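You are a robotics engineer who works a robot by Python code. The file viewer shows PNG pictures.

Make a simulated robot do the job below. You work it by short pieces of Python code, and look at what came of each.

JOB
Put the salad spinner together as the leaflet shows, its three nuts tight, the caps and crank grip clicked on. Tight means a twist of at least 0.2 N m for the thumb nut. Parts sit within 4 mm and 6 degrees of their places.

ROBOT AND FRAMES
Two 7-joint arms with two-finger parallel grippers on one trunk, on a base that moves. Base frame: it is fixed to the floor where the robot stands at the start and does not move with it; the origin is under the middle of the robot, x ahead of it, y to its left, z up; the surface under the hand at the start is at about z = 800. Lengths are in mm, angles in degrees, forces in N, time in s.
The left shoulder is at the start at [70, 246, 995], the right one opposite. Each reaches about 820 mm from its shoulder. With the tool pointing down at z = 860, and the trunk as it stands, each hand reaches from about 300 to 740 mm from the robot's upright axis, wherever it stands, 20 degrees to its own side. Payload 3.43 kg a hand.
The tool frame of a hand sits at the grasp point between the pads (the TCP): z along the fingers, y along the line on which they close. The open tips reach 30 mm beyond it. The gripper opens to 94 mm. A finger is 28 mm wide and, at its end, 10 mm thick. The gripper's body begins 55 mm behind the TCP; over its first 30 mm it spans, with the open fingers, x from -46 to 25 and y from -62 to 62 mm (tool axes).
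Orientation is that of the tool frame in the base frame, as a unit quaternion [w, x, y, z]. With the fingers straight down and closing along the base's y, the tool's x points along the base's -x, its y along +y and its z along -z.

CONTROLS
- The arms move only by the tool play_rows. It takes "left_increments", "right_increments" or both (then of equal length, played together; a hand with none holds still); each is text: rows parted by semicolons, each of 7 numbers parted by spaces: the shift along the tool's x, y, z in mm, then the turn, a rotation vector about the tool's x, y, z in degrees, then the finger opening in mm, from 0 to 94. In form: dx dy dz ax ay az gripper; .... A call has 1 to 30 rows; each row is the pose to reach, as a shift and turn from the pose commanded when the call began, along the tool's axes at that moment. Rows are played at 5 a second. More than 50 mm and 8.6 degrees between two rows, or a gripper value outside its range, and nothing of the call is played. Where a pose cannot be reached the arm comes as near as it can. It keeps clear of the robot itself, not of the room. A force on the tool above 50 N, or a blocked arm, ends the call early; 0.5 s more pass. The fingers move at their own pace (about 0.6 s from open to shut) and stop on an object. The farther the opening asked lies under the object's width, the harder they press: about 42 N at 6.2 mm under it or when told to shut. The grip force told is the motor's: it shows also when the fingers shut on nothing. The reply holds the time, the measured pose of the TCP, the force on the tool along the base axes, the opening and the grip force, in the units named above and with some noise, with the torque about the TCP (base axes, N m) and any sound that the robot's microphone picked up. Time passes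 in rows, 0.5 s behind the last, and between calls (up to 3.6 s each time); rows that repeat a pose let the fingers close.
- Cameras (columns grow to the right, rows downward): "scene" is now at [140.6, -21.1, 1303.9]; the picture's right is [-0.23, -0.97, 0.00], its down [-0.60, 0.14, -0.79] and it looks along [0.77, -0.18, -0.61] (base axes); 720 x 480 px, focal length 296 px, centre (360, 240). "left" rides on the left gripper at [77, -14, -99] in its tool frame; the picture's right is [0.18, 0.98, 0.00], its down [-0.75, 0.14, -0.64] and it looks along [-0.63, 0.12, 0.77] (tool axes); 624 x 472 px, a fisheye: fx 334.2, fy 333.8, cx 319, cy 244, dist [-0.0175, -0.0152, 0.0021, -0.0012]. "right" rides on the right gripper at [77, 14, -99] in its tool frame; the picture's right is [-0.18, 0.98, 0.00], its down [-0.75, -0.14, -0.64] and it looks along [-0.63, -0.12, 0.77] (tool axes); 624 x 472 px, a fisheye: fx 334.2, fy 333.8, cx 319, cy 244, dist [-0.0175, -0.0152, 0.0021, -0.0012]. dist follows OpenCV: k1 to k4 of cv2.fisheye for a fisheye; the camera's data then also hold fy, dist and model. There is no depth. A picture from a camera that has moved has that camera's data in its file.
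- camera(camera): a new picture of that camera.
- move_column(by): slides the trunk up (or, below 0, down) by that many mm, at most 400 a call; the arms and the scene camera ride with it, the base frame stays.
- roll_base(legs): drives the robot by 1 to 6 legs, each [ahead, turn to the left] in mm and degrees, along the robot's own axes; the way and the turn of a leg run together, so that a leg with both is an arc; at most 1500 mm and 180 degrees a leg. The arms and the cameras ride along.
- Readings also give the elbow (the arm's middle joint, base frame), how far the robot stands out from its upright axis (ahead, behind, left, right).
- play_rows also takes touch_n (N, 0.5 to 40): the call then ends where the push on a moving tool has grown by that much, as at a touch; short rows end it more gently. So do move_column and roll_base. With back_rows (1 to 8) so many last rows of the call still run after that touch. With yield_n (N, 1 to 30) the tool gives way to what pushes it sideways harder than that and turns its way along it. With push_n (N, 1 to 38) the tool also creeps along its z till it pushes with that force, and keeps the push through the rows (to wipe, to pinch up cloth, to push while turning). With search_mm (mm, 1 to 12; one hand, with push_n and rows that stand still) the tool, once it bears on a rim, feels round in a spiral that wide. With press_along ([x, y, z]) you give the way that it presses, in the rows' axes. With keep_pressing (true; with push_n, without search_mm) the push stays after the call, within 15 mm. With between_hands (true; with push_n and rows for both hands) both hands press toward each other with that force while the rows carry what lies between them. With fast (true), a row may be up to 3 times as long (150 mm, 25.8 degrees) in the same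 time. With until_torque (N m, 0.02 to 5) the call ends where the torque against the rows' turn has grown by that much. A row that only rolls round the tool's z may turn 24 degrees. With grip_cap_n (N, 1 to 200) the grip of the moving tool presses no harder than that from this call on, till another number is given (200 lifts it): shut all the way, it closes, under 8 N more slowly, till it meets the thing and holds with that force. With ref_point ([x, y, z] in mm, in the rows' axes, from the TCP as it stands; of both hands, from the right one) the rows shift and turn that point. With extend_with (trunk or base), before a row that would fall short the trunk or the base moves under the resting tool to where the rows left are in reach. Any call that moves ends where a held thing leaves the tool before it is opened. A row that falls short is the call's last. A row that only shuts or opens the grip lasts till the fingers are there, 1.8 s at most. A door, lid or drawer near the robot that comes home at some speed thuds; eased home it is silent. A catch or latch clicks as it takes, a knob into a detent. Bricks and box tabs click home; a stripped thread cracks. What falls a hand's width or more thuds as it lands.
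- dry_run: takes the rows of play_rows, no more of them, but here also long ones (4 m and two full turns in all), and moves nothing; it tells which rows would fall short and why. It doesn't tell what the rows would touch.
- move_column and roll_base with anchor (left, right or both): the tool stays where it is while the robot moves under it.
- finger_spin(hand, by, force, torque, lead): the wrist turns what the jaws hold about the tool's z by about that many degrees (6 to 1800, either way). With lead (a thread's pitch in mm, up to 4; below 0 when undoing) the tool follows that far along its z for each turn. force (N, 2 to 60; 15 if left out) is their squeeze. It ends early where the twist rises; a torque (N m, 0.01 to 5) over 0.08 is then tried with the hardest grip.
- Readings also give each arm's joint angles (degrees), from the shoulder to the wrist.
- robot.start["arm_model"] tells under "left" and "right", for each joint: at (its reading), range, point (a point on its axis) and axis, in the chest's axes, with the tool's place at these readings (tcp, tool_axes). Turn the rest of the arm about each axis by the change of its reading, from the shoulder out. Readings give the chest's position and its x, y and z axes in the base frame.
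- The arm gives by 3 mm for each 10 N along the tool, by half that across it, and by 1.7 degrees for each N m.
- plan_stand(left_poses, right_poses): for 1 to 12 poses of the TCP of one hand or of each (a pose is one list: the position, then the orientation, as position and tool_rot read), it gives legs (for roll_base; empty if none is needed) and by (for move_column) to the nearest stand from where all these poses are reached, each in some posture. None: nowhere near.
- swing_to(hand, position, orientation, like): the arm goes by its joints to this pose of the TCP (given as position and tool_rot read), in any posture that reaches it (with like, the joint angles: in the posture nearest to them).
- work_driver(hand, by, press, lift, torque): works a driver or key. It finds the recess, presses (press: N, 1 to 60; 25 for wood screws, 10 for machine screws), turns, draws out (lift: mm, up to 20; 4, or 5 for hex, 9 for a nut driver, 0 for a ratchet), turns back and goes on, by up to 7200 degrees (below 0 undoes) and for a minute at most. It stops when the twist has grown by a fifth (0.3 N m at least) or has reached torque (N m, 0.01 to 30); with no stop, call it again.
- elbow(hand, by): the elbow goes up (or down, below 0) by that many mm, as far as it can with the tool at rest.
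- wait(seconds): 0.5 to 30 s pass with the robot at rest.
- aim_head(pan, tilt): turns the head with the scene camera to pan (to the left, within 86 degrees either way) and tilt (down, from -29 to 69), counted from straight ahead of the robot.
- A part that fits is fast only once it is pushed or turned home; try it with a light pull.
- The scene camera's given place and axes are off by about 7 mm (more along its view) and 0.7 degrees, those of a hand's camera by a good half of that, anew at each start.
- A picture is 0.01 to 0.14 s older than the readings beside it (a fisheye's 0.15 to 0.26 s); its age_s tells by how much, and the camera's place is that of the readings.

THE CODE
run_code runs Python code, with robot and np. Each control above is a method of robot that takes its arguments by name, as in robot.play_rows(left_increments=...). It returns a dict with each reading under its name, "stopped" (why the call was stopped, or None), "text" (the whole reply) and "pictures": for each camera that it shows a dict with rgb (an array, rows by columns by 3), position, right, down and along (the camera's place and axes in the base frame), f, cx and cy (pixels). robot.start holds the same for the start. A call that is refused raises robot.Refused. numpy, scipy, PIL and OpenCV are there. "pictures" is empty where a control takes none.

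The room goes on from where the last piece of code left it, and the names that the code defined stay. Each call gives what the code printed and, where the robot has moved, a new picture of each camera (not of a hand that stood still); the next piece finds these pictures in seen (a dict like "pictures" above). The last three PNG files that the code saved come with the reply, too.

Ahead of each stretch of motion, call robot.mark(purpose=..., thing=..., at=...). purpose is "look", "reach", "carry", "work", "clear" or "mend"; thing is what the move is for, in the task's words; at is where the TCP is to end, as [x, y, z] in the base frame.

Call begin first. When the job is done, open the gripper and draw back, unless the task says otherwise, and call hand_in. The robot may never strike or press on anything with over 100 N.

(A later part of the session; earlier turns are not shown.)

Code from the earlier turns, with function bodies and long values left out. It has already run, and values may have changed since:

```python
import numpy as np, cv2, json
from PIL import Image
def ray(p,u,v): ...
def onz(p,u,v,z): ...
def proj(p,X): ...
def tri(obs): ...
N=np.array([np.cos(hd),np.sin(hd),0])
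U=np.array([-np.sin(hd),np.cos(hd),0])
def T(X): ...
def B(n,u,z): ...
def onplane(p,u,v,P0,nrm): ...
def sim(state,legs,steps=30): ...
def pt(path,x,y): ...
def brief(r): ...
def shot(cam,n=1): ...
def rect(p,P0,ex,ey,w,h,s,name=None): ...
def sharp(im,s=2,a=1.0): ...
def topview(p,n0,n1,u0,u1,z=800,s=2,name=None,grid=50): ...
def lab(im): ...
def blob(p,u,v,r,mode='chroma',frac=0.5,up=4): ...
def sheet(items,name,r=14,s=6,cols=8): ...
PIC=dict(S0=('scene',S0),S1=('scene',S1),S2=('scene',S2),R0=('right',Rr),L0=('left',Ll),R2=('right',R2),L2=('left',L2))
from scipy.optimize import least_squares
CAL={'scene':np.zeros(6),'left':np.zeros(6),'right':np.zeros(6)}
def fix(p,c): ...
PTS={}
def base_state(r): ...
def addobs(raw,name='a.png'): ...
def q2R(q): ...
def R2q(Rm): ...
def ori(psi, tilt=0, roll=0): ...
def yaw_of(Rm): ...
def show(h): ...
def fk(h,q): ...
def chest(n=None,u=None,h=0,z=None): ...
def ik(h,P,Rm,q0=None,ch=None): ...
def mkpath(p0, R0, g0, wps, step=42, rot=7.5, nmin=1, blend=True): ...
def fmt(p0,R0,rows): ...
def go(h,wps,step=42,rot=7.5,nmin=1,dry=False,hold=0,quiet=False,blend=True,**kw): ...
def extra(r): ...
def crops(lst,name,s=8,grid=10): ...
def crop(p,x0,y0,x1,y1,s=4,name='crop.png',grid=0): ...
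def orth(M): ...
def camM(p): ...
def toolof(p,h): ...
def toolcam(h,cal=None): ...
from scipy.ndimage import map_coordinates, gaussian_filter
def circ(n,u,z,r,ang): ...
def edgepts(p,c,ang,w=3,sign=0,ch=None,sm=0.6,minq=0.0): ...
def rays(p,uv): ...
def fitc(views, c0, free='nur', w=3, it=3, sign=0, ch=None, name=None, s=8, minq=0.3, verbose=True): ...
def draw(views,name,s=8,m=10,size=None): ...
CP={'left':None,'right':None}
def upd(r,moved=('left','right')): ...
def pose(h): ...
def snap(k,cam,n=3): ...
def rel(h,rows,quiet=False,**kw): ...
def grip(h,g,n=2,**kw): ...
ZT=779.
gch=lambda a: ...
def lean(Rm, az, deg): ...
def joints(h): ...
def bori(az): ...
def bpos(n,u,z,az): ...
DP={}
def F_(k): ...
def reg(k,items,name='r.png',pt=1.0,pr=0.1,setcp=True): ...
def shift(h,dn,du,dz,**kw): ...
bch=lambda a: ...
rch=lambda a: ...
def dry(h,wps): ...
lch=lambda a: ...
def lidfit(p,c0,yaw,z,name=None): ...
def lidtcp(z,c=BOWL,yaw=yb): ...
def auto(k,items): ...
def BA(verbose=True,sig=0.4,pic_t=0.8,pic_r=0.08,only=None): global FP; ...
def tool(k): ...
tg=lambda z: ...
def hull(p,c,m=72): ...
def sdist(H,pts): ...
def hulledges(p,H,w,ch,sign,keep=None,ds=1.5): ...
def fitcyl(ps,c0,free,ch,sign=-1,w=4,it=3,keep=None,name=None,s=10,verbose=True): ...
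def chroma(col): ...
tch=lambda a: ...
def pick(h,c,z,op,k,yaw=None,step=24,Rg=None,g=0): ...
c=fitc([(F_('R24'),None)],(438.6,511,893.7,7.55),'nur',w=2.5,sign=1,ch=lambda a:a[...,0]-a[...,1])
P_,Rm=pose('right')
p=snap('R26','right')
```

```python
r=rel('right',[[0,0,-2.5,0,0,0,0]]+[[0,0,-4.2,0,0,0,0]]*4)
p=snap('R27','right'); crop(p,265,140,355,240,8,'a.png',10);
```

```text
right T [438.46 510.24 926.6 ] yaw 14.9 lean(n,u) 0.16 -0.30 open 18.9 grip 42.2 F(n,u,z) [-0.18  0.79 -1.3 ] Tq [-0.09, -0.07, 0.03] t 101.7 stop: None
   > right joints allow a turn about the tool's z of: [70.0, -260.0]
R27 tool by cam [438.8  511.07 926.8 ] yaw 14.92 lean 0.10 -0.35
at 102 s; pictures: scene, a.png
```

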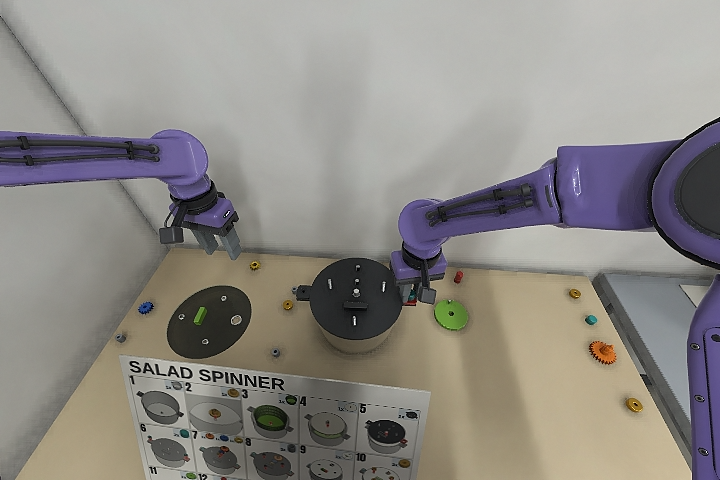

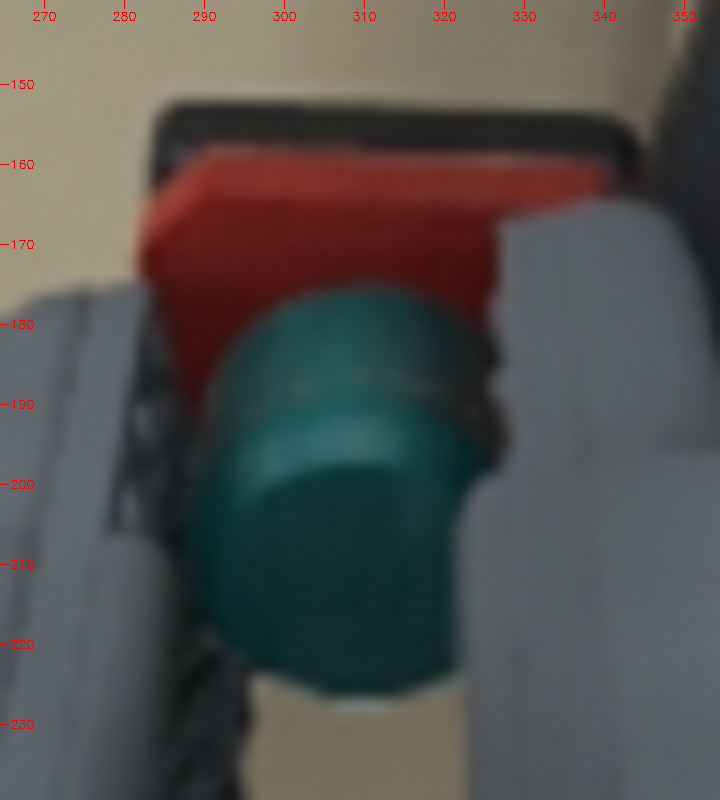

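```python
robot.mark(purpose='clear',thing='teal cap',at=list(B(438,505,965)))
r=grip('right',34,1,quiet=True)
robot.mark(purpose='reach',thing='second teal cap',at=list(B(481.6,52,811)))
wp=[(B(438.5,508,960),ori(15),34),(B(455,380,975),ori(8),35),(B(480,90,910),ori(0),36),(B(481.6,52,880),ori(0),36),(B(481.6,52,855),ori(0),36)]
r=go('right',wp,hold=1); joints('right')
p=snap('R28','right')
c=fitcyl([p],(481.6,52,779,792.5,9.65),'nu',tch,w=6,name='a.png')
S9=snap('S9','scene'); crop(S9,285,250,430,350,7,'b.png',10);
crop(p,255,20,360,130,8,'c.png',10);
```

```text
right T [481.22  50.93 854.4 ] yaw -0.4 lean(n,u) -0.40 0.09 open 35.5 grip 0.0 F(n,u,z) [-0.02 -0.42  0.3 ] Tq [0.01, -0.01, 0.0] t 105.9 stop: None
   > right joints allow a turn about the tool's z of: [200.0, -190.0]
right q [119.2, 44.4, 5.6, 65.8, -16.3, -60.9, 0.3] elbow [ 218.  145. 1232.] wrist [ 482.   50. 1044.] stands [581.0, 272.0, 491.0, 593.0] chest [ -48.2  590.  1155.4]
R28 tool by cam [482.07  52.1  853.71] yaw -0.18 lean -0.34 0.17
cyl [482.15  53.24 779.   792.5    9.65] mad 0.15 79
at 106 s; pictures: scene, right, a.png, b.png, c.png
```

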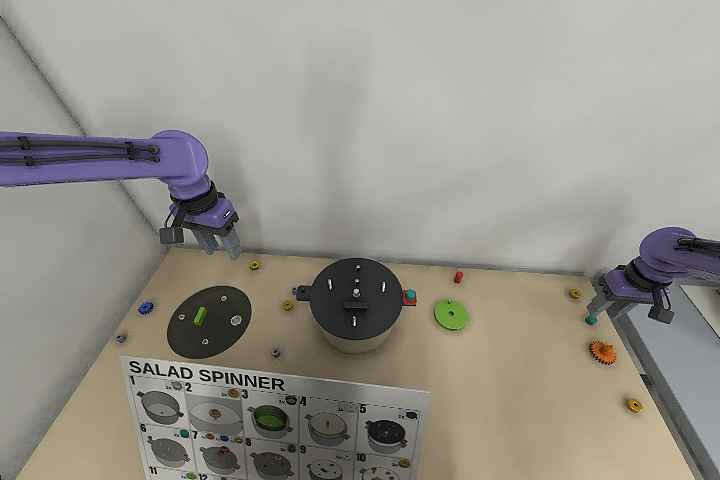

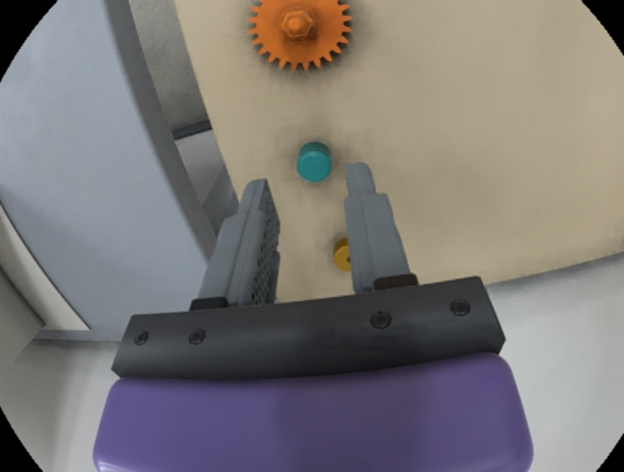

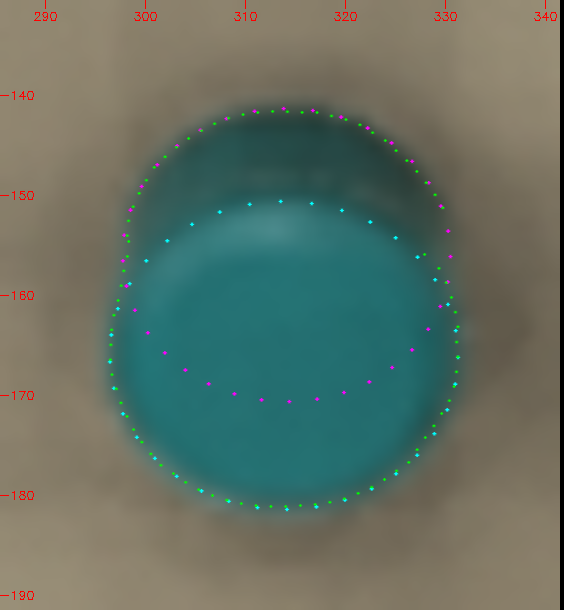

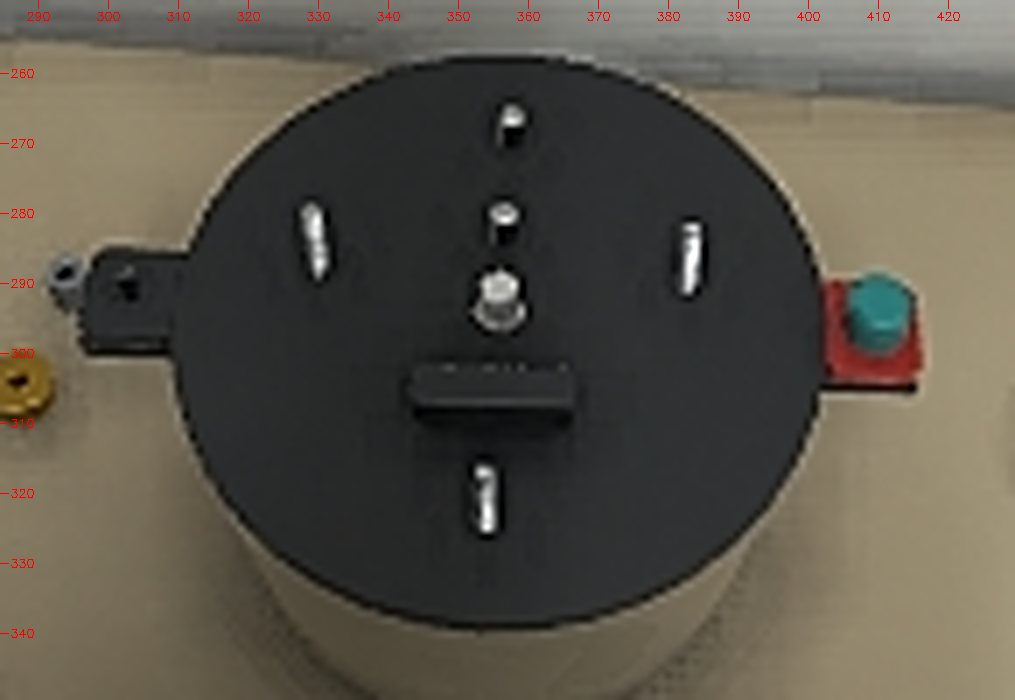

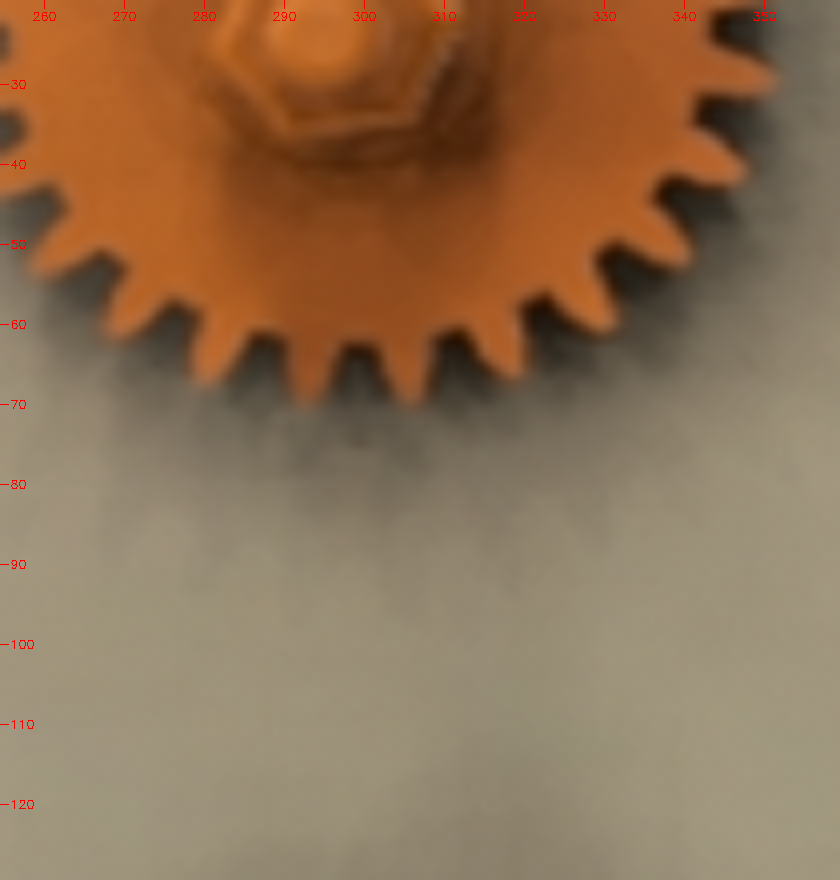

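```python
def toolz(h,k):
    # height of the tool, from both readings
    return (toolof(PIC[k][1],h)[0][2]+PIC[k][1]['st'][h+'_position'][2])/2
p=pick('right',c,812,32,'R29',yaw=0); P_,Rm=pose('right')
zt=toolz('right','R29')-ZT
ch_=fitcyl([p],(c[0],c[1],P_[2]-zt,P_[2]-zt+13.5,9.65),'nu',tch,keep=lambda a,n:abs(n[1])>0.75,name='a.png',s=8)
CAPT=Rm.inv().apply(B(*ch_[:3])-P_); print('cap base in tool',CAPT)
PEGL=T(PTS['pegL3'])[:2]
for yw in(15,45):
    dry('right',[(B(478,70,880),ori(2)),(B(440,400,990),ori(yw*.6)),(B(*PEGL,990),ori(yw)),(B(*PEGL,925),ori(yw))])
```

```text
right T [480.53  52.87 812.  ] yaw -0.2 lean(n,u) 0.12 -0.32 open 18.8 grip 42.1 F(n,u,z) [ 0.37  0.34 -0.2 ] Tq [0.0, 0.0, 0.0] t 107.7 stop: None
   > right joints allow a turn about the tool's z of: [200.0, -190.0]
R29 tool by cam [481.6   52.52 811.49] yaw -0.22 lean 0.02 -0.24
cyl [481.58  52.19 778.75 792.25   9.65] mad 0.20 40
cap base in tool [ 0.03 -0.2  32.75]
every row is in reach
every row is in reach
at 108 s; pictures: scene, right, a.png
```

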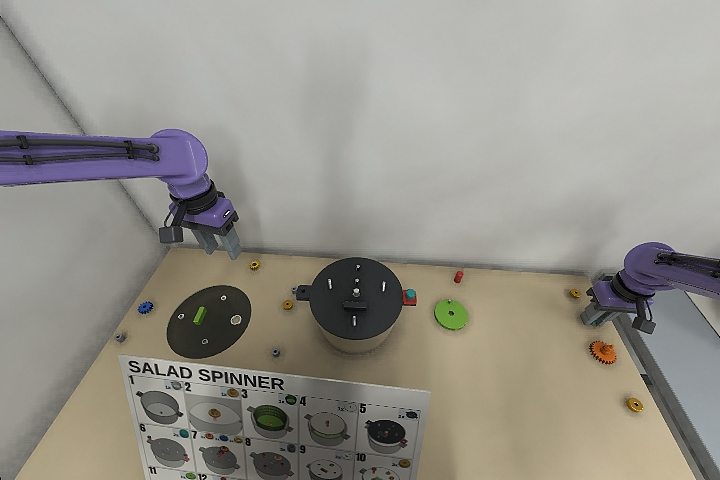

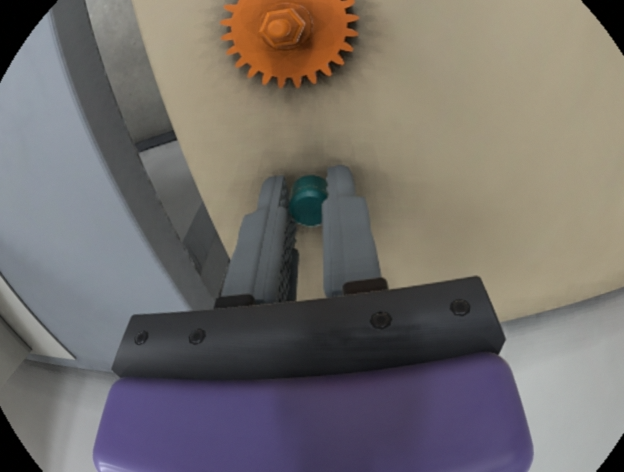

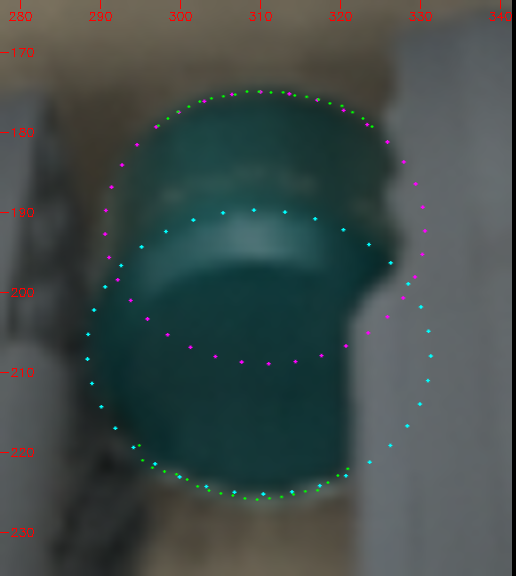

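```python
CP['left']=None
robot.mark(purpose='reach',thing='blue gear',at=list(B(414,1140,875)))
r=go('left',[(B(425,1060,960),ori(60),46),(B(414,1135,900),ori(88),48),(B(414,1138,875),ori(88),48)],hold=1); joints('left')
L17=snap('L17','left')
CP['right']=None
robot.mark(purpose='carry',thing='second teal cap',at=list(B(*PEGL,927)))
r=go('right',[(B(480,62,865),ori(1)),(B(445,400,990),ori(15)),(B(430,700,995),ori(28)),(B(*PEGL,988),ori(30)),(B(*PEGL,965),ori(30))],hold=1); joints('right')
p=snap('R30','right'); crop(p,275,120,345,200,10,'a.png',10);
```

```text
left T [ 414.91 1138.19  874.4 ] yaw 88.3 lean(n,u) 0.10 0.21 open 48.1 grip 0.3 F(n,u,z) [-1.07 -0.16 -0.1 ] Tq [0.04, 0.03, 0.01] t 111.2 stop: None
   > left joints allow a turn about the tool's z of: [280.0, -130.0]
left q [137.2, 42.9, -13.4, 84.3, -15.0, -51.0, 81.9] elbow [ 180. 1037. 1291.] wrist [ 415. 1138. 1062.] stands [581.0, 272.0, 600.0, 589.0] chest [ -47.4  590.1 1152.5]
L17 tool by cam [ 414.6  1137.33  874.  ] yaw 88.20 lean 0.12 0.17
right T [427.26 740.98 969.6 ] yaw 30.1 lean(n,u) 0.17 0.55 open 18.6 grip 41.9 F(n,u,z) [-0.55  0.31 -0.7 ] Tq [-0.0, -0.03, 0.02] t 116.7 stop: None
   > right joints allow a turn about the tool's z of: [10.0, -260.0]
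right q [117.5, -19.1, 54.3, 62.4, -19.7, -80.6, 56.3] elbow [ 266.  462. 1263.] wrist [ 427.  740. 1159.] stands [531.0, 272.0, 599.0, 315.0] chest [ -47.7  591.1 1153.9]
R30 tool by cam [427.43 741.26 969.22] yaw 30.09 lean 0.19 0.39
at 117 s; pictures: scene, right, left, a.png
```

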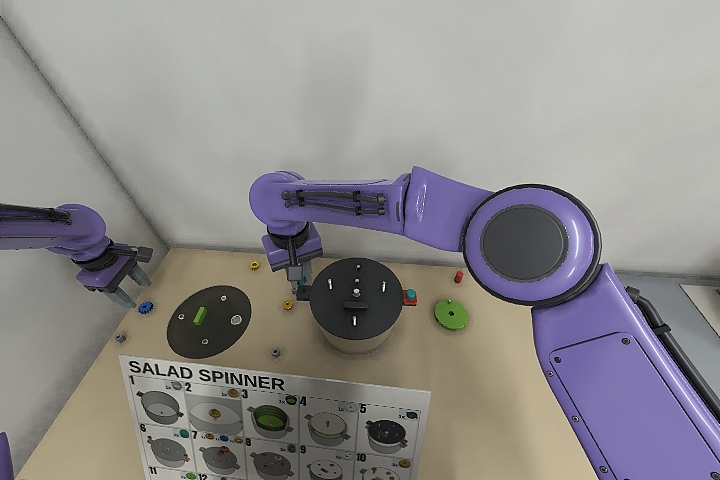

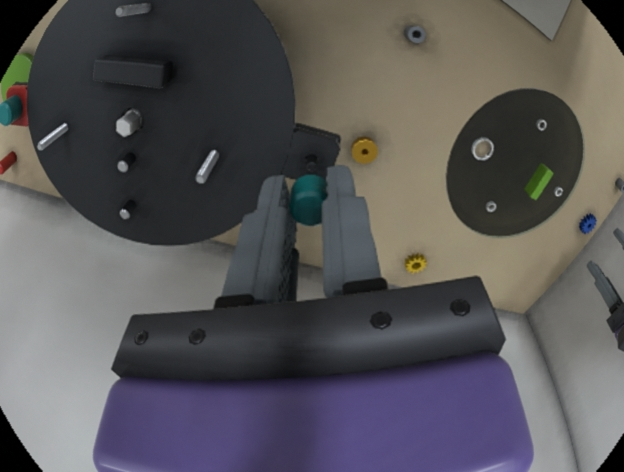

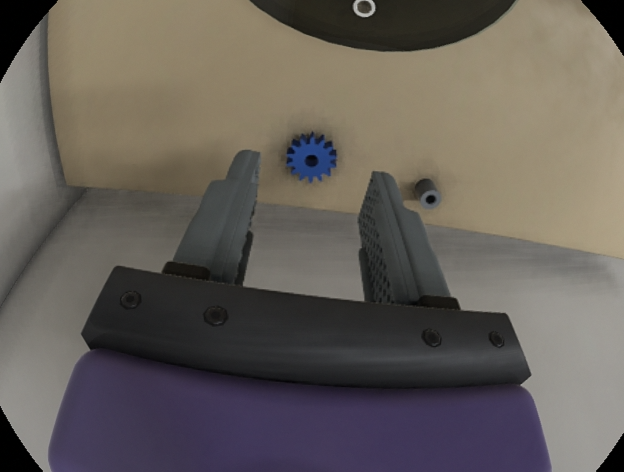

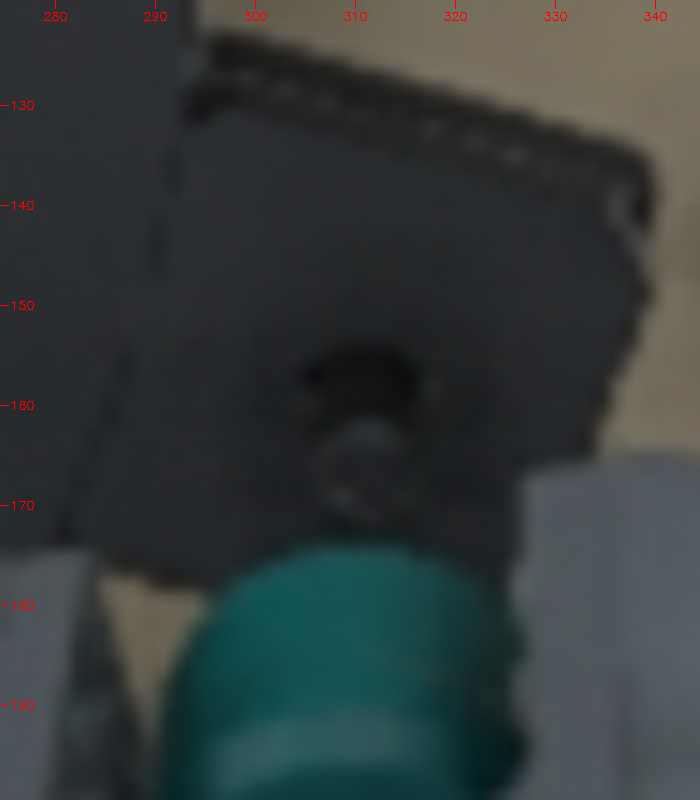

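```python
ZL=893.8
gr=lambda a:a.mean(-1)
def lidobs(p,names,w=5):
    out=[]
    for nm in names:
        X=T(PTS[nm])
        try:
            if nm.startswith('st'): c=fitcyl([p],(X[0],X[1],ZL,X[2]-0.4,3.0),'nu',gr,w=w,verbose=False); uv=proj(p,B(c[0],c[1],X[2]))
            elif nm.startswith('post'): c=fitc([(p,None)],(X[0],X[1],X[2]-0.3,3.5),'nu',w=w,sign=-1,ch=gr,verbose=False); uv=proj(p,B(*c[:3]))
            out.append((nm,0,None,tuple(uv)))
        except Exception as e: print(nm,'failed',e)
    return out
# bias check on the model's own picture
print([(o[0],(np.array(o[3])-proj(F_('R24'),PTS[o[0]])).round(2).tolist()) for o in lidobs(F_('R24'),['stR','stN','stL','post1','post2'])])
ob=lidobs(p,['stR','stN','stL','post1','post2'])+[('pegL3',0,None,(311,166.3))]
p=reg('R30',ob,pt=1.5,pr=0.15); P_,Rm=pose('right')
X=onz(p,311,166.3,903); print('peg in tool',Rm.inv().apply(X-P_),Rm.inv().apply(PTS['pegL3']-P_))
ch2=fitcyl([p],(*T(P_+Rm.apply(CAPT))[:2],T(P_)[2]-32.5,T(P_)[2]-19,9.65),'nu',tch,keep=lambda a,n:abs(n[1])>0.75); print(Rm.inv().apply(B(*ch2[:3])-P_))
```

```text
[('stR', [-0.04, -0.99]), ('stN', [-0.45, -0.35]), ('stL', [-0.26, 0.49]), ('post1', [-0.34, -0.58]), ('post2', [-0.18, -0.66])]
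reg R30 before {'stR': [0.7, -1.2], 'stN': [-0.1, -1.2], 'stL': [-0.4, -1.0], 'post1': [0.1, -0.9], 'post2': [0.0, -0.5], 'pegL3': [0.4, -1.1]} after 0.6
  tool [426.9  741.13 969.06] shift [-0.54 -0.13 -0.16]
peg in tool [-2.49 -1.18 66.08] [-2.21 -0.97 65.65]
cyl [426.69 741.   936.56 950.06   9.65] mad 0.27 41
[ 0.45 -0.17 32.5 ]
at 117 s; pictures: r.png
```

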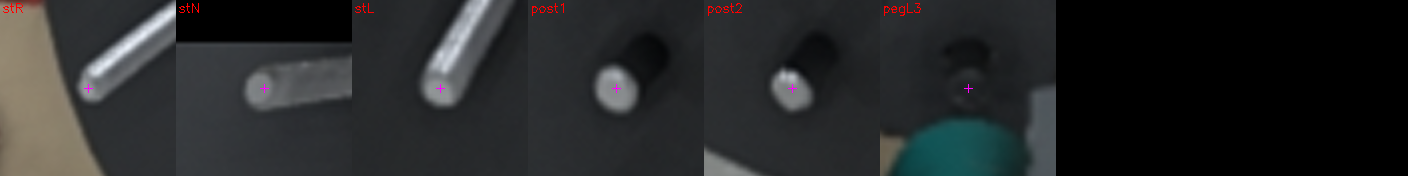

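```python
r=rel('right',[[-1.6,-0.5,10,0,0,0,0],[-2.7,-0.9,22,0,0,0,0],[-2.7,-0.9,29,0,0,0,0],[-2.7,-0.9,30,0,0,0,0]])
p=snap('R31','right')
p=reg('R31',lidobs(p,['stR','stL','post1','post2']),pt=1.5,pr=0.15); P_,Rm=pose('right'); d=Rm.inv().apply(PTS['pegL3']-P_); print('peg in tool',d)
```

```text
right T [429.54 741.44 938.7 ] yaw 30.1 lean(n,u) 0.14 0.39 open 18.6 grip 42.5 F(n,u,z) [0.52 0.61 0.2 ] Tq [0.0, 0.03, 0.0] t 117.7 stop: None
   > right joints allow a turn about the tool's z of: [20.0, -250.0]
R31 tool by cam [430.36 741.49 938.53] yaw 30.08 lean 0.19 0.41
reg R31 before {'stR': [-0.9, 1.8], 'stL': [-2.1, 3.2], 'post1': [-1.3, 2.0], 'post2': [-1.0, 1.6]} after 0.8
  tool [431.46 740.93 939.19] shift [ 1.11 -0.56  0.65]
peg in tool [ 1.47  1.65 35.76]
at 118 s; pictures: scene, right, r.png
```

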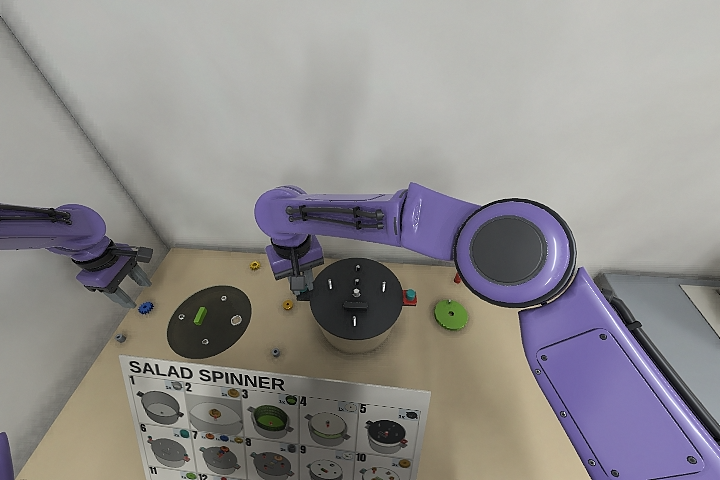

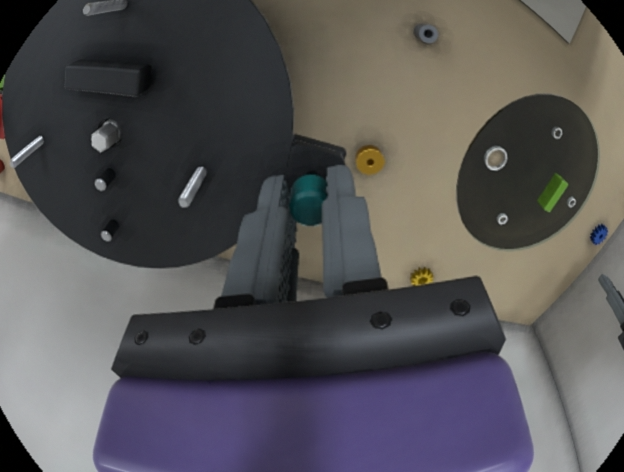

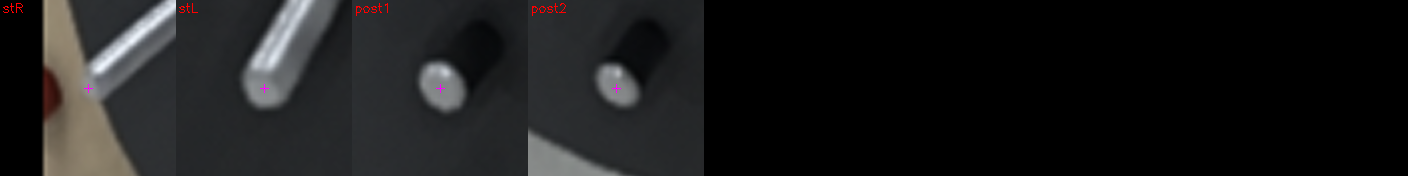

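```python
LC=np.array([434.3,626.5])
def farside(p,c,half=80):
    # arc of a disc whose top edge makes the outline, as seen from the camera
    o=T(p['position']); az=np.degrees(np.arctan2(c[1]-o[1],c[0]-o[0])); return az
for k,arcs in(('R21',[(-170,-105),(105,190)]),('R24',[(-75,75),(105,160),(160,255)]),('R30',[(-70,75),(105,150)]),('R31',[(-50,75),(105,150)])):
    print(k,end=' '); c=fitc([(F_(k),arcs)],(*LC,ZL,102),'nur',w=4,sign=1,ch=lambda a:a[...,0],name='a.png' if k=='R31' else None,s=3)
DPs=dict(DP)
for k in('R30','R31'):
    reg(k,[('nut3',20,'all'),('sp3',17,'chroma'),('cvB',16,'light'),('cvF',8,'light'),('cvN',8,'light'),('blue',14,'chroma')],name=None,setcp=False)
    c=fitc([(F_(k),[(-50,75),(105,150)])],(*LC,ZL,102),'nur',w=4,sign=1,ch=lambda a:a[...,0])
```

```text
R21 circle [434.03 626.64 893.8  101.24] mad px 0.12 n 39
R24 circle [434.09 625.91 893.8  101.68] mad px 0.27 n 60
R30 circle [434.15 626.09 893.8  101.75] mad px 0.12 n 46
R31 circle [434.15 626.39 893.8  100.79] mad px 0.14 n 38
reg R30 before {'nut3': [-0.3, -0.6], 'sp3': [-0.0, -1.2], 'cvB': [0.8, -0.8], 'cvF': [0.8, -0.7], 'cvN': [0.7, -0.8], 'blue': [1.1, -0.2]} after 0.5
  tool [426.53 740.75 970.02] shift [-0.91 -0.51  0.79]
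circle [434.25 625.14 893.8  102.36] mad px 0.12 n 41
reg R31 before {'nut3': [-0.4, 1.0], 'sp3': [0.7, -0.3], 'cvB': [1.5, 0.9], 'cvF': [1.4, 0.9], 'cvN': [1.6, 0.5], 'blue': [1.4, 1.0]} after 0.9
  tool [429.97 741.24 940.77] shift [-0.39 -0.25  2.24]
circle [433.67 626.01 893.8  101.69] mad px 0.12 n 38
at 118 s; pictures: a.png
```

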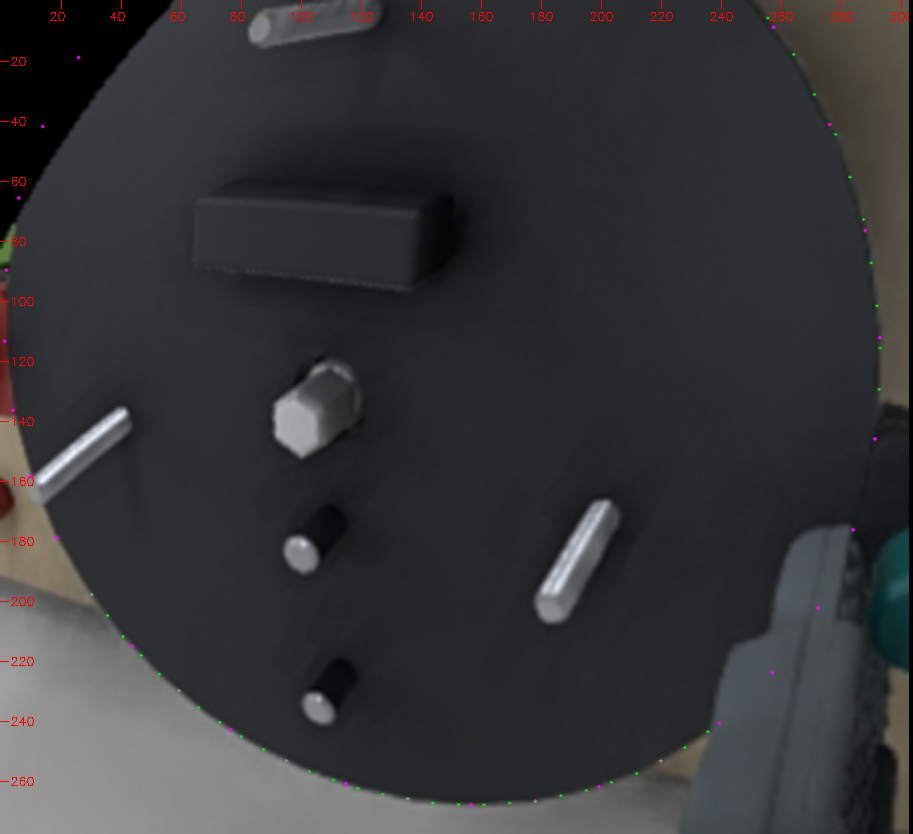

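```python
robot.mark(purpose='work',thing='second teal cap',at=list(B(*PEGL,928)))
r=rel('right',[[0.4,0.8,1.5,0,0,0,0]]*9,push_n=12)
p=snap('R32','right')
if 'snap' in r['text'] or 'click' in r['text']:
    r=rel('right',[[0,0,-2.5,0,0,0,0]]+[[0,0,-4.6,0,0,0,0]]*3)
    p=snap('R33','right')
crop(p,265,130,365,240,8,'a.png',10);
```

```text
right T [428.65 741.97 928.7 ] yaw 30.1 lean(n,u) 0.21 0.30 open 18.6 grip 42.2 F(n,u,z) [-0.75 -0.96 10.2 ] Tq [-0.16, -0.01, 0.04] t 119.7 stop: None
   > right joints allow a turn about the tool's z of: [20.0, -250.0]
   > heard: snap
R32 tool by cam [428.89 741.37 928.72] yaw 30.14 lean 0.30 0.29
right T [428.72 742.04 928.7 ] yaw 30.0 lean(n,u) 0.25 0.04 open 18.6 grip 42.3 F(n,u,z) [-0.28  0.01  1.4 ] Tq [-0.2, -0.08, 0.02] t 120.6 stop: None
   > right joints allow a turn about the tool's z of: [30.0, -250.0]
R33 tool by cam [428.91 741.43 928.77] yaw 30.21 lean 0.32 0.12
at 121 s; pictures: scene, right, a.png
```

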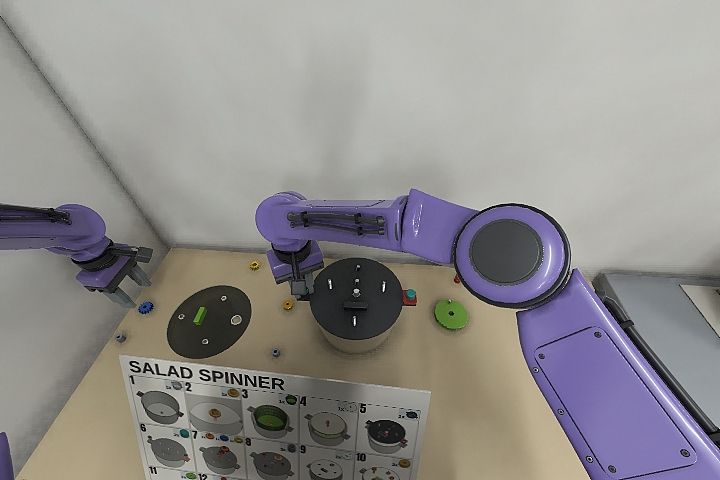

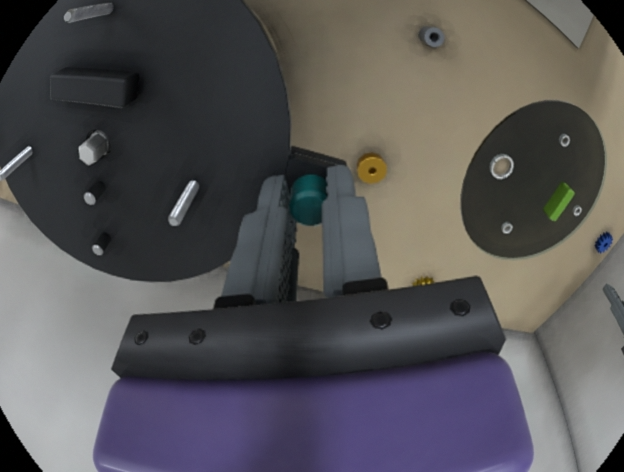

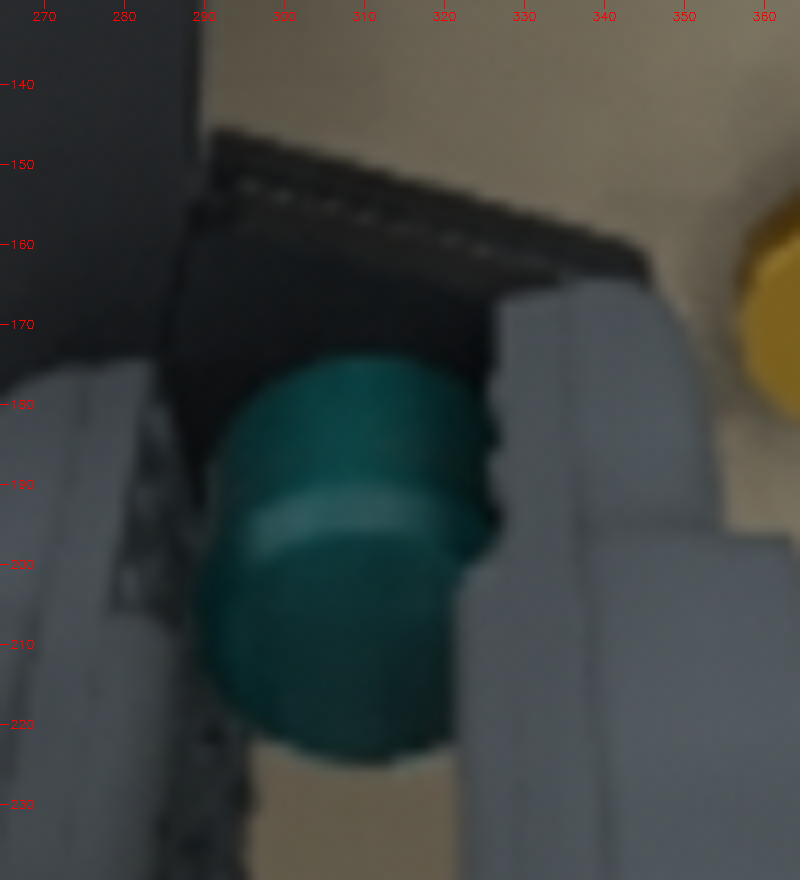

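```python
r=rel('right',[[0,0,-1.5,0,0,0,0]]*3)
L17=reg('L17',[('blue',32,'chroma'),('sp2',20,'chroma'),('cvL',15,'light')],name=None,setcp=False)
R29=F_('R29'); R28=F_('R28')
og=fitc([(R28,None),(R29,None)],(402,59.5,789,21.8),'nu',w=1,it=1,verbose=False)
a=rect(R29,B(402+35,59.5+35,789),-U,-N,70,70,8); b=rect(L17,B(414+22,1152+22,789),-U,-N,44,44,12.73); c_=rect(F_('L16'),B(568+22,924.6+22,787.5),-U,-N,44,44,12.73)
Image.fromarray(np.hstack([a[:560],b[:560],c_[:560]])).save('a.png')
crops([(F_('R5'),0,175,70,85),(F_('R11'),5,155,80,90)],'b.png',8)
```

```text
right T [428.72 742.04 928.7 ] yaw 30.0 lean(n,u) 0.28 0.20 open 18.6 grip 41.9 F(n,u,z) [-0.14  0.01 -3.  ] Tq [-0.12, -0.07, -0.02] t 121.3 stop: None
   > right joints allow a turn about the tool's z of: [30.0, -250.0]
reg L17 before {'blue': [1.1, 1.7], 'sp2': [2.5, 2.5], 'cvL': [1.9, -1.5]} after 1.3
  tool [ 413.93 1137.05  876.43] shift [-0.67 -0.29  2.43]
at 121 s; pictures: scene, a.png, b.png
```

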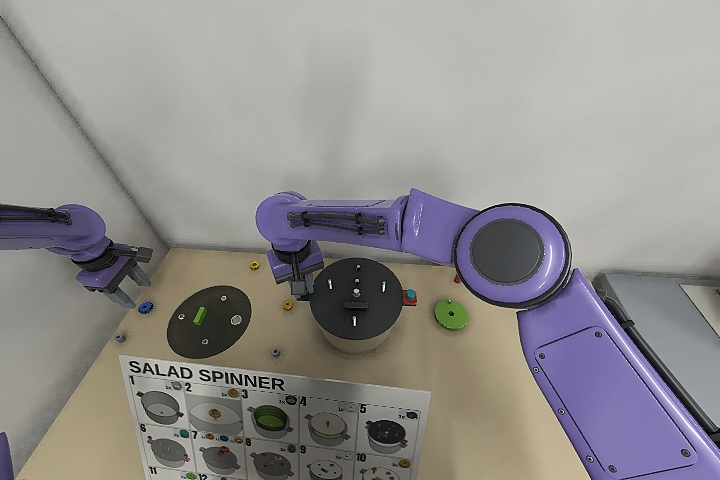

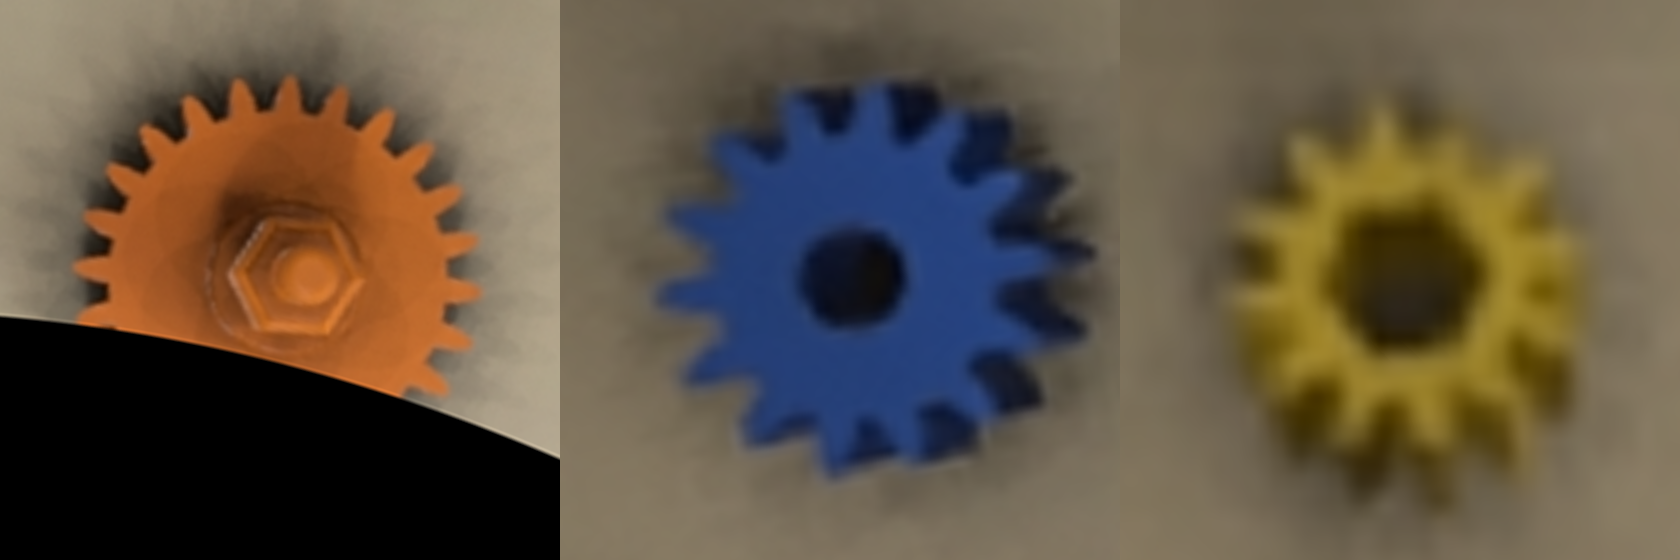

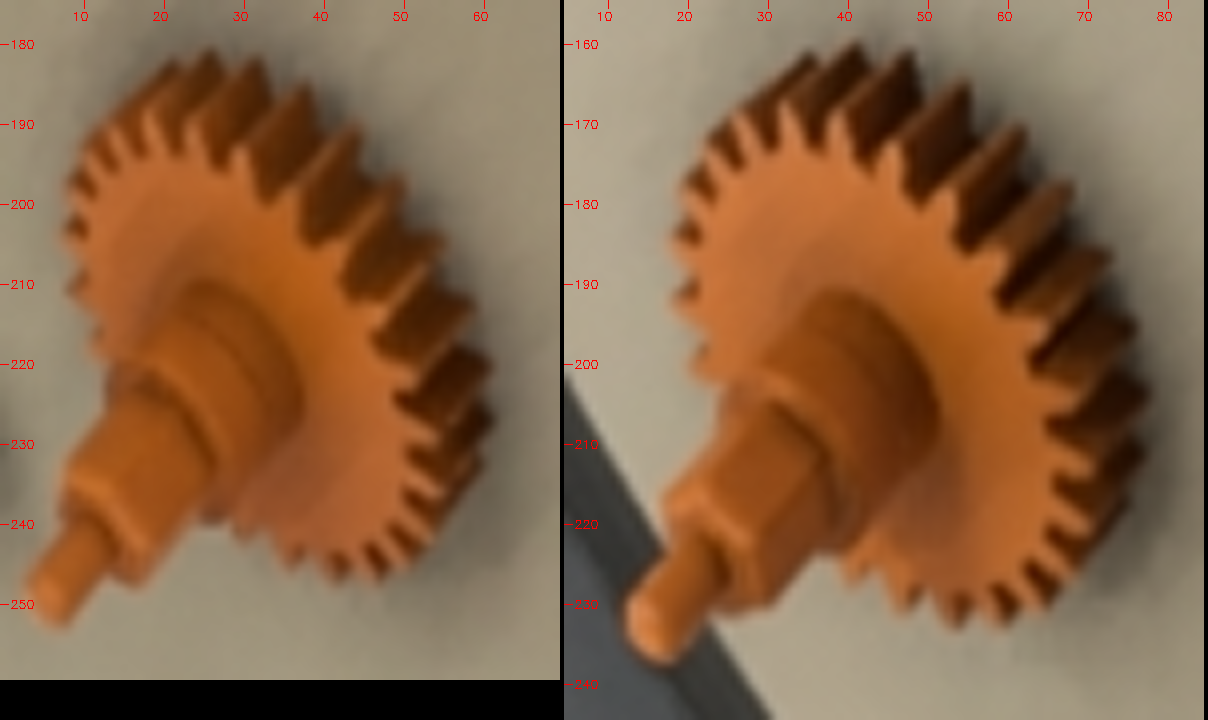

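```python
def polar(p,c,z,rs,ch,ang=np.arange(0,360,1.)):
    im=ch(np.asarray(p['rgb']).astype(float)); out=[]
    for r_ in rs:
        uv=proj(p,circ(c[0],c[1],z,r_,ang)); out.append(map_coordinates(im,[uv[:,1],uv[:,0]],order=1,cval=np.nan))
    return np.array(out),ang
def phase(p,c,z,rs,k,ch,arcs=None):
    V,ang=polar(p,c,z,rs,ch); v=V.mean(0); m=np.isfinite(v)
    if arcs: m&=np.any([((ang-a)%360)<=(b-a) for a,b in arcs],0)
    v=v-gaussian_filter(np.nan_to_num(v),360/k/2,mode='wrap'); Z=np.sum(v[m]*np.exp(1j*k*np.radians(ang[m])))/m.sum()
    return np.degrees(np.angle(Z))/k,abs(Z)
def gearfit(p,c0,z,rs,k,ch,arcs=None,span=1.5):
    from scipy.optimize import minimize
    s=minimize(lambda x:-phase(p,x,z,rs,k,ch,arcs)[1],c0,method='Nelder-Mead',options=dict(initial_simplex=[c0,np.add(c0,[.6,0]),np.add(c0,[0,.6])],xatol=.02,fatol=.002))
    return s.x,phase(p,s.x,z,rs,k,ch,arcs)
och=lambda a:a[...,0]-a[...,2]; blch=lambda a:a[...,2]-a[...,0]; ych=lambda a:(a[...,0]+a[...,1])/2-a[...,2]
for k,arcs in(('R29',[(-100,90)]),('R28',[(-90,80)])): print('orange',k,gearfit(F_(k),[402,59.5],789,[22.5,23.3,24.1],24,och,arcs))
print('blue',gearfit(L17,[413.9,1152.5],789,[12.5,13.2,14],14,blch))
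for k in('L16','L14','L12','L8'): 
    g=gearfit(F_(k),[568,924.6],788,[10.3,11,11.8],12,ych); print('yellow',k,g,'hole corner',phase(F_(k),g[0],788,[5.6,6,6.4],6,lambda a:-ych(a)))
for k in('R20','R21','R24','R25','R30','R31'):
    p=F_(k); X=T(PTS['hex']); g=gearfit(p,X[:2],X[2],[5.2,5.6,6],6,gr); print('shaft',k,g)
ims=[rect(F_(k),PTS['hex']+10*N+10*U,-U,-N,20,20,14) for k in('R20','R21','R24','R25','R31')]; Image.fromarray(np.hstack(ims)).save('a.png')
for nm,a,b in[('top',(5.7,249.5),(15.3,233.3))]: X,e=tri([(F_('R5'),*a),(F_('R11'),*b),(F_('R29'),277.5,27.5)]); print(nm,T(X),e)
for lv,uv in[('hex top',(22.5,221)),('hub top',(33.5,210.5)),('hub base',(41,203))]: print(lv,T(onplane(F_('R11'),*uv,B(0,59.5,0),U)))
```

```text
orange R29 (array([402.01,  59.85]), (np.float64(-3.556609290474471), np.float64(32.09177705801515)))
orange R28 (array([403.11,  61.27]), (np.float64(-3.67738855857376), np.float64(28.123936437431492)))
blue (array([ 414.15, 1150.87]), (np.float64(-6.85353247875004), np.float64(14.341307152248092)))
yellow L16 (array([567.94, 924.1 ]), (np.float64(9.714437392421695), np.float64(2.753633547799836))) hole corner (np.float64(-23.337777901569513), np.float64(1.0933740827943375))
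yellow L14 (array([567.91, 924.05]), (np.float64(10.067125202952266), np.float64(2.9265965160787286))) hole corner (np.float64(-16.72227296320091), np.float64(0.9392116084057209))
yellow L12 (array([568.04, 924.25]), (np.float64(10.255499527656298), np.float64(2.883377914683387))) hole corner (np.float64(-19.689333540134687), np.float64(0.7186663903939746))
yellow L8 (array([567.65, 925.13]), (np.float64(10.079670424589917), np.float64(6.750938771604127))) hole corner (np.float64(-18.690506662263008), np.float64(1.9814599750009052))
shaft R20 (array([434.89, 625.85]), (np.float64(3.333492460238022), np.float64(4.879816276051929)))
shaft R21 (array([434.31, 626.3 ]), (np.float64(5.617038633227808), np.float64(7.523402201268547)))
shaft R24 (array([434.22, 626.58]), (np.float64(3.8589635106851916), np.float64(7.162317596750522)))
shaft R25 (array([434.22, 626.31]), (np.float64(5.70244978112834), np.float64(7.366574195099154)))
shaft R30 (array([434.59, 625.08]), (np.float64(3.8574103159104123), np.float64(6.570046144350621)))
shaft R31 (array([433.49, 625.94]), (np.float64(6.727820950778583), np.float64(7.434554939106466)))
top [401.05  60.14 818.66] [array([-0.1, -0.6]), array([0.3, 1.2]), array([ 0.7, -2.3])]
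hex top [398.96  59.5  808.15]
hub top [400.    59.5  795.97]
hub base [400.41  59.5  787.16]
at 121 s; pictures: a.png
```

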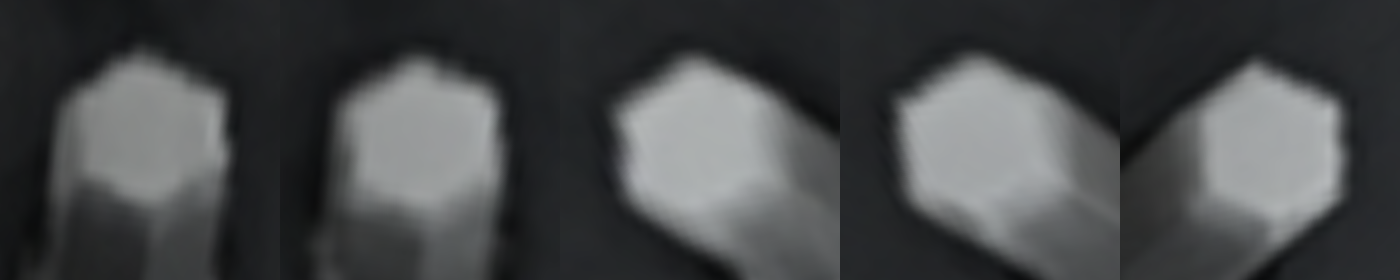

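```python
def track(kA,kB,pts,half=6,s=8,pt=2.0,pr=0.12,verbose=True):
    # re-register picture kB on picture kA by patches round known 3D points
    A=F_(kA); cam,p0=PIC[kB]; DP.setdefault(kB,np.zeros(6))
    for it in range(2):
        Bp=F_(kB); ob=[]
        for X in pts:
            X,hf=(X if isinstance(X,tuple) else (X,half)); X=PTS[X] if isinstance(X,str) else np.array(X); m=4 if it==0 else 2
            if not all(8<q[0]<616 and 8<q[1]<464 for q in(proj(A,X),proj(Bp,X))): continue
            ta=rect(A,X+hf*(N+U),-U,-N,2*hf,2*hf,s).astype(np.float32); tb=rect(Bp,X+(hf+m)*(N+U),-U,-N,2*(hf+m),2*(hf+m),s).astype(np.float32)
            M=cv2.matchTemplate(tb,ta,cv2.TM_CCOEFF_NORMED); j,i=np.unravel_index(M.argmax(),M.shape)
            if M.max()<0.75 or not(0<i<M.shape[1]-1 and 0<j<M.shape[0]-1): continue
            di=(M[j,i-1]-M[j,i+1])/(2*(M[j,i-1]-2*M[j,i]+M[j,i+1])); dj=(M[j-1,i]-M[j+1,i])/(2*(M[j-1,i]-2*M[j,i]+M[j+1,i]))
            ob.append((X,proj(Bp,X-U*((i+di)/s-m)-N*((j+dj)/s-m)),M.max()))
        X=np.array([o[0] for o in ob]); uv=np.array([o[1] for o in ob])
        f=lambda d:np.concatenate([((np.atleast_2d(proj(fix(p0,CAL[cam]+d),X))-uv)/0.3).ravel(),d/np.array([pt]*3+[pr]*3)])
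        so=least_squares(f,DP[kB],loss='soft_l1'); DP[kB]=so.x
    CP[cam]=tool(kB) if cam!='scene' else None
    if verbose: print('track',kA,kB,len(ob),'pts, max res px %.2f'%(np.abs(so.fun[:-6]).max()*.3),'tool',T(tool(kB)[0]))
    return F_(kB)
print(T(tool('R30')[0])); track('R30','R31',[('post1',4.5),('post2',4.5),('hex',7),('stL',4),('stN',4),('nut3',14),('sp3',10),('cvB',14),'cvF','cvN'])
CP['right']=None
robot.mark(purpose='clear',thing='second teal cap',at=list(B(*PEGL,975)))
r=rel('right',[[0,0,1,0,0,0,34]],quiet=True)
robot.mark(purpose='reach',thing='orange gear',at=list(B(402,60,828.5)))
wp=[(B(429,738,975),ori(30),34),(B(425,560,995),ori(29),34),(B(404,110,935),ori(26.4),34),(B(402,60,900),ori(26.4),34),(B(402,60,872),ori(26.4),34)]
r=go('right',wp,hold=1); joints('right')
p=snap('R34','right'); crop(p,255,100,375,210,8,'a.png',10)
for z in(787,788,789): print(gearfit(p,[402,60],z,[22.5,23.3,24.1],24,och))
```

```text
[426.53 740.75 970.02]
track R30 R31 10 pts, max res px 0.33 tool [430.3  741.08 941.5 ]
right T [403.74  60.6  871.1 ] yaw 26.8 lean(n,u) -0.35 0.31 open 33.4 grip 0.0 F(n,u,z) [-0.22 -0.06  0.1 ] Tq [0.01, 0.01, 0.02] t 126.7 stop: None
   > right joints allow a turn about the tool's z of: [250.0, -170.0]
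right q [133.5, 79.1, 25.5, 89.7, -58.1, -81.9, 1.4] elbow [  89.   64. 1180.] wrist [ 404.   59. 1062.] stands [518.0, 272.0, 599.0, 602.0] chest [ -48.4  589.8 1152.1]
R34 tool by cam [402.68  60.72 870.48] yaw 26.79 lean -0.49 0.32
(array([398.7,  57.3]), (np.float64(4.166911368602446), np.float64(7.908498237090548)))
(array([398.17,  57.24]), (np.float64(4.252414258645537), np.float64(7.887870860161358)))
(array([397.8 ,  57.13]), (np.float64(4.248730728651683), np.float64(7.836708485141782)))
at 127 s; pictures: scene, right, a.png
```

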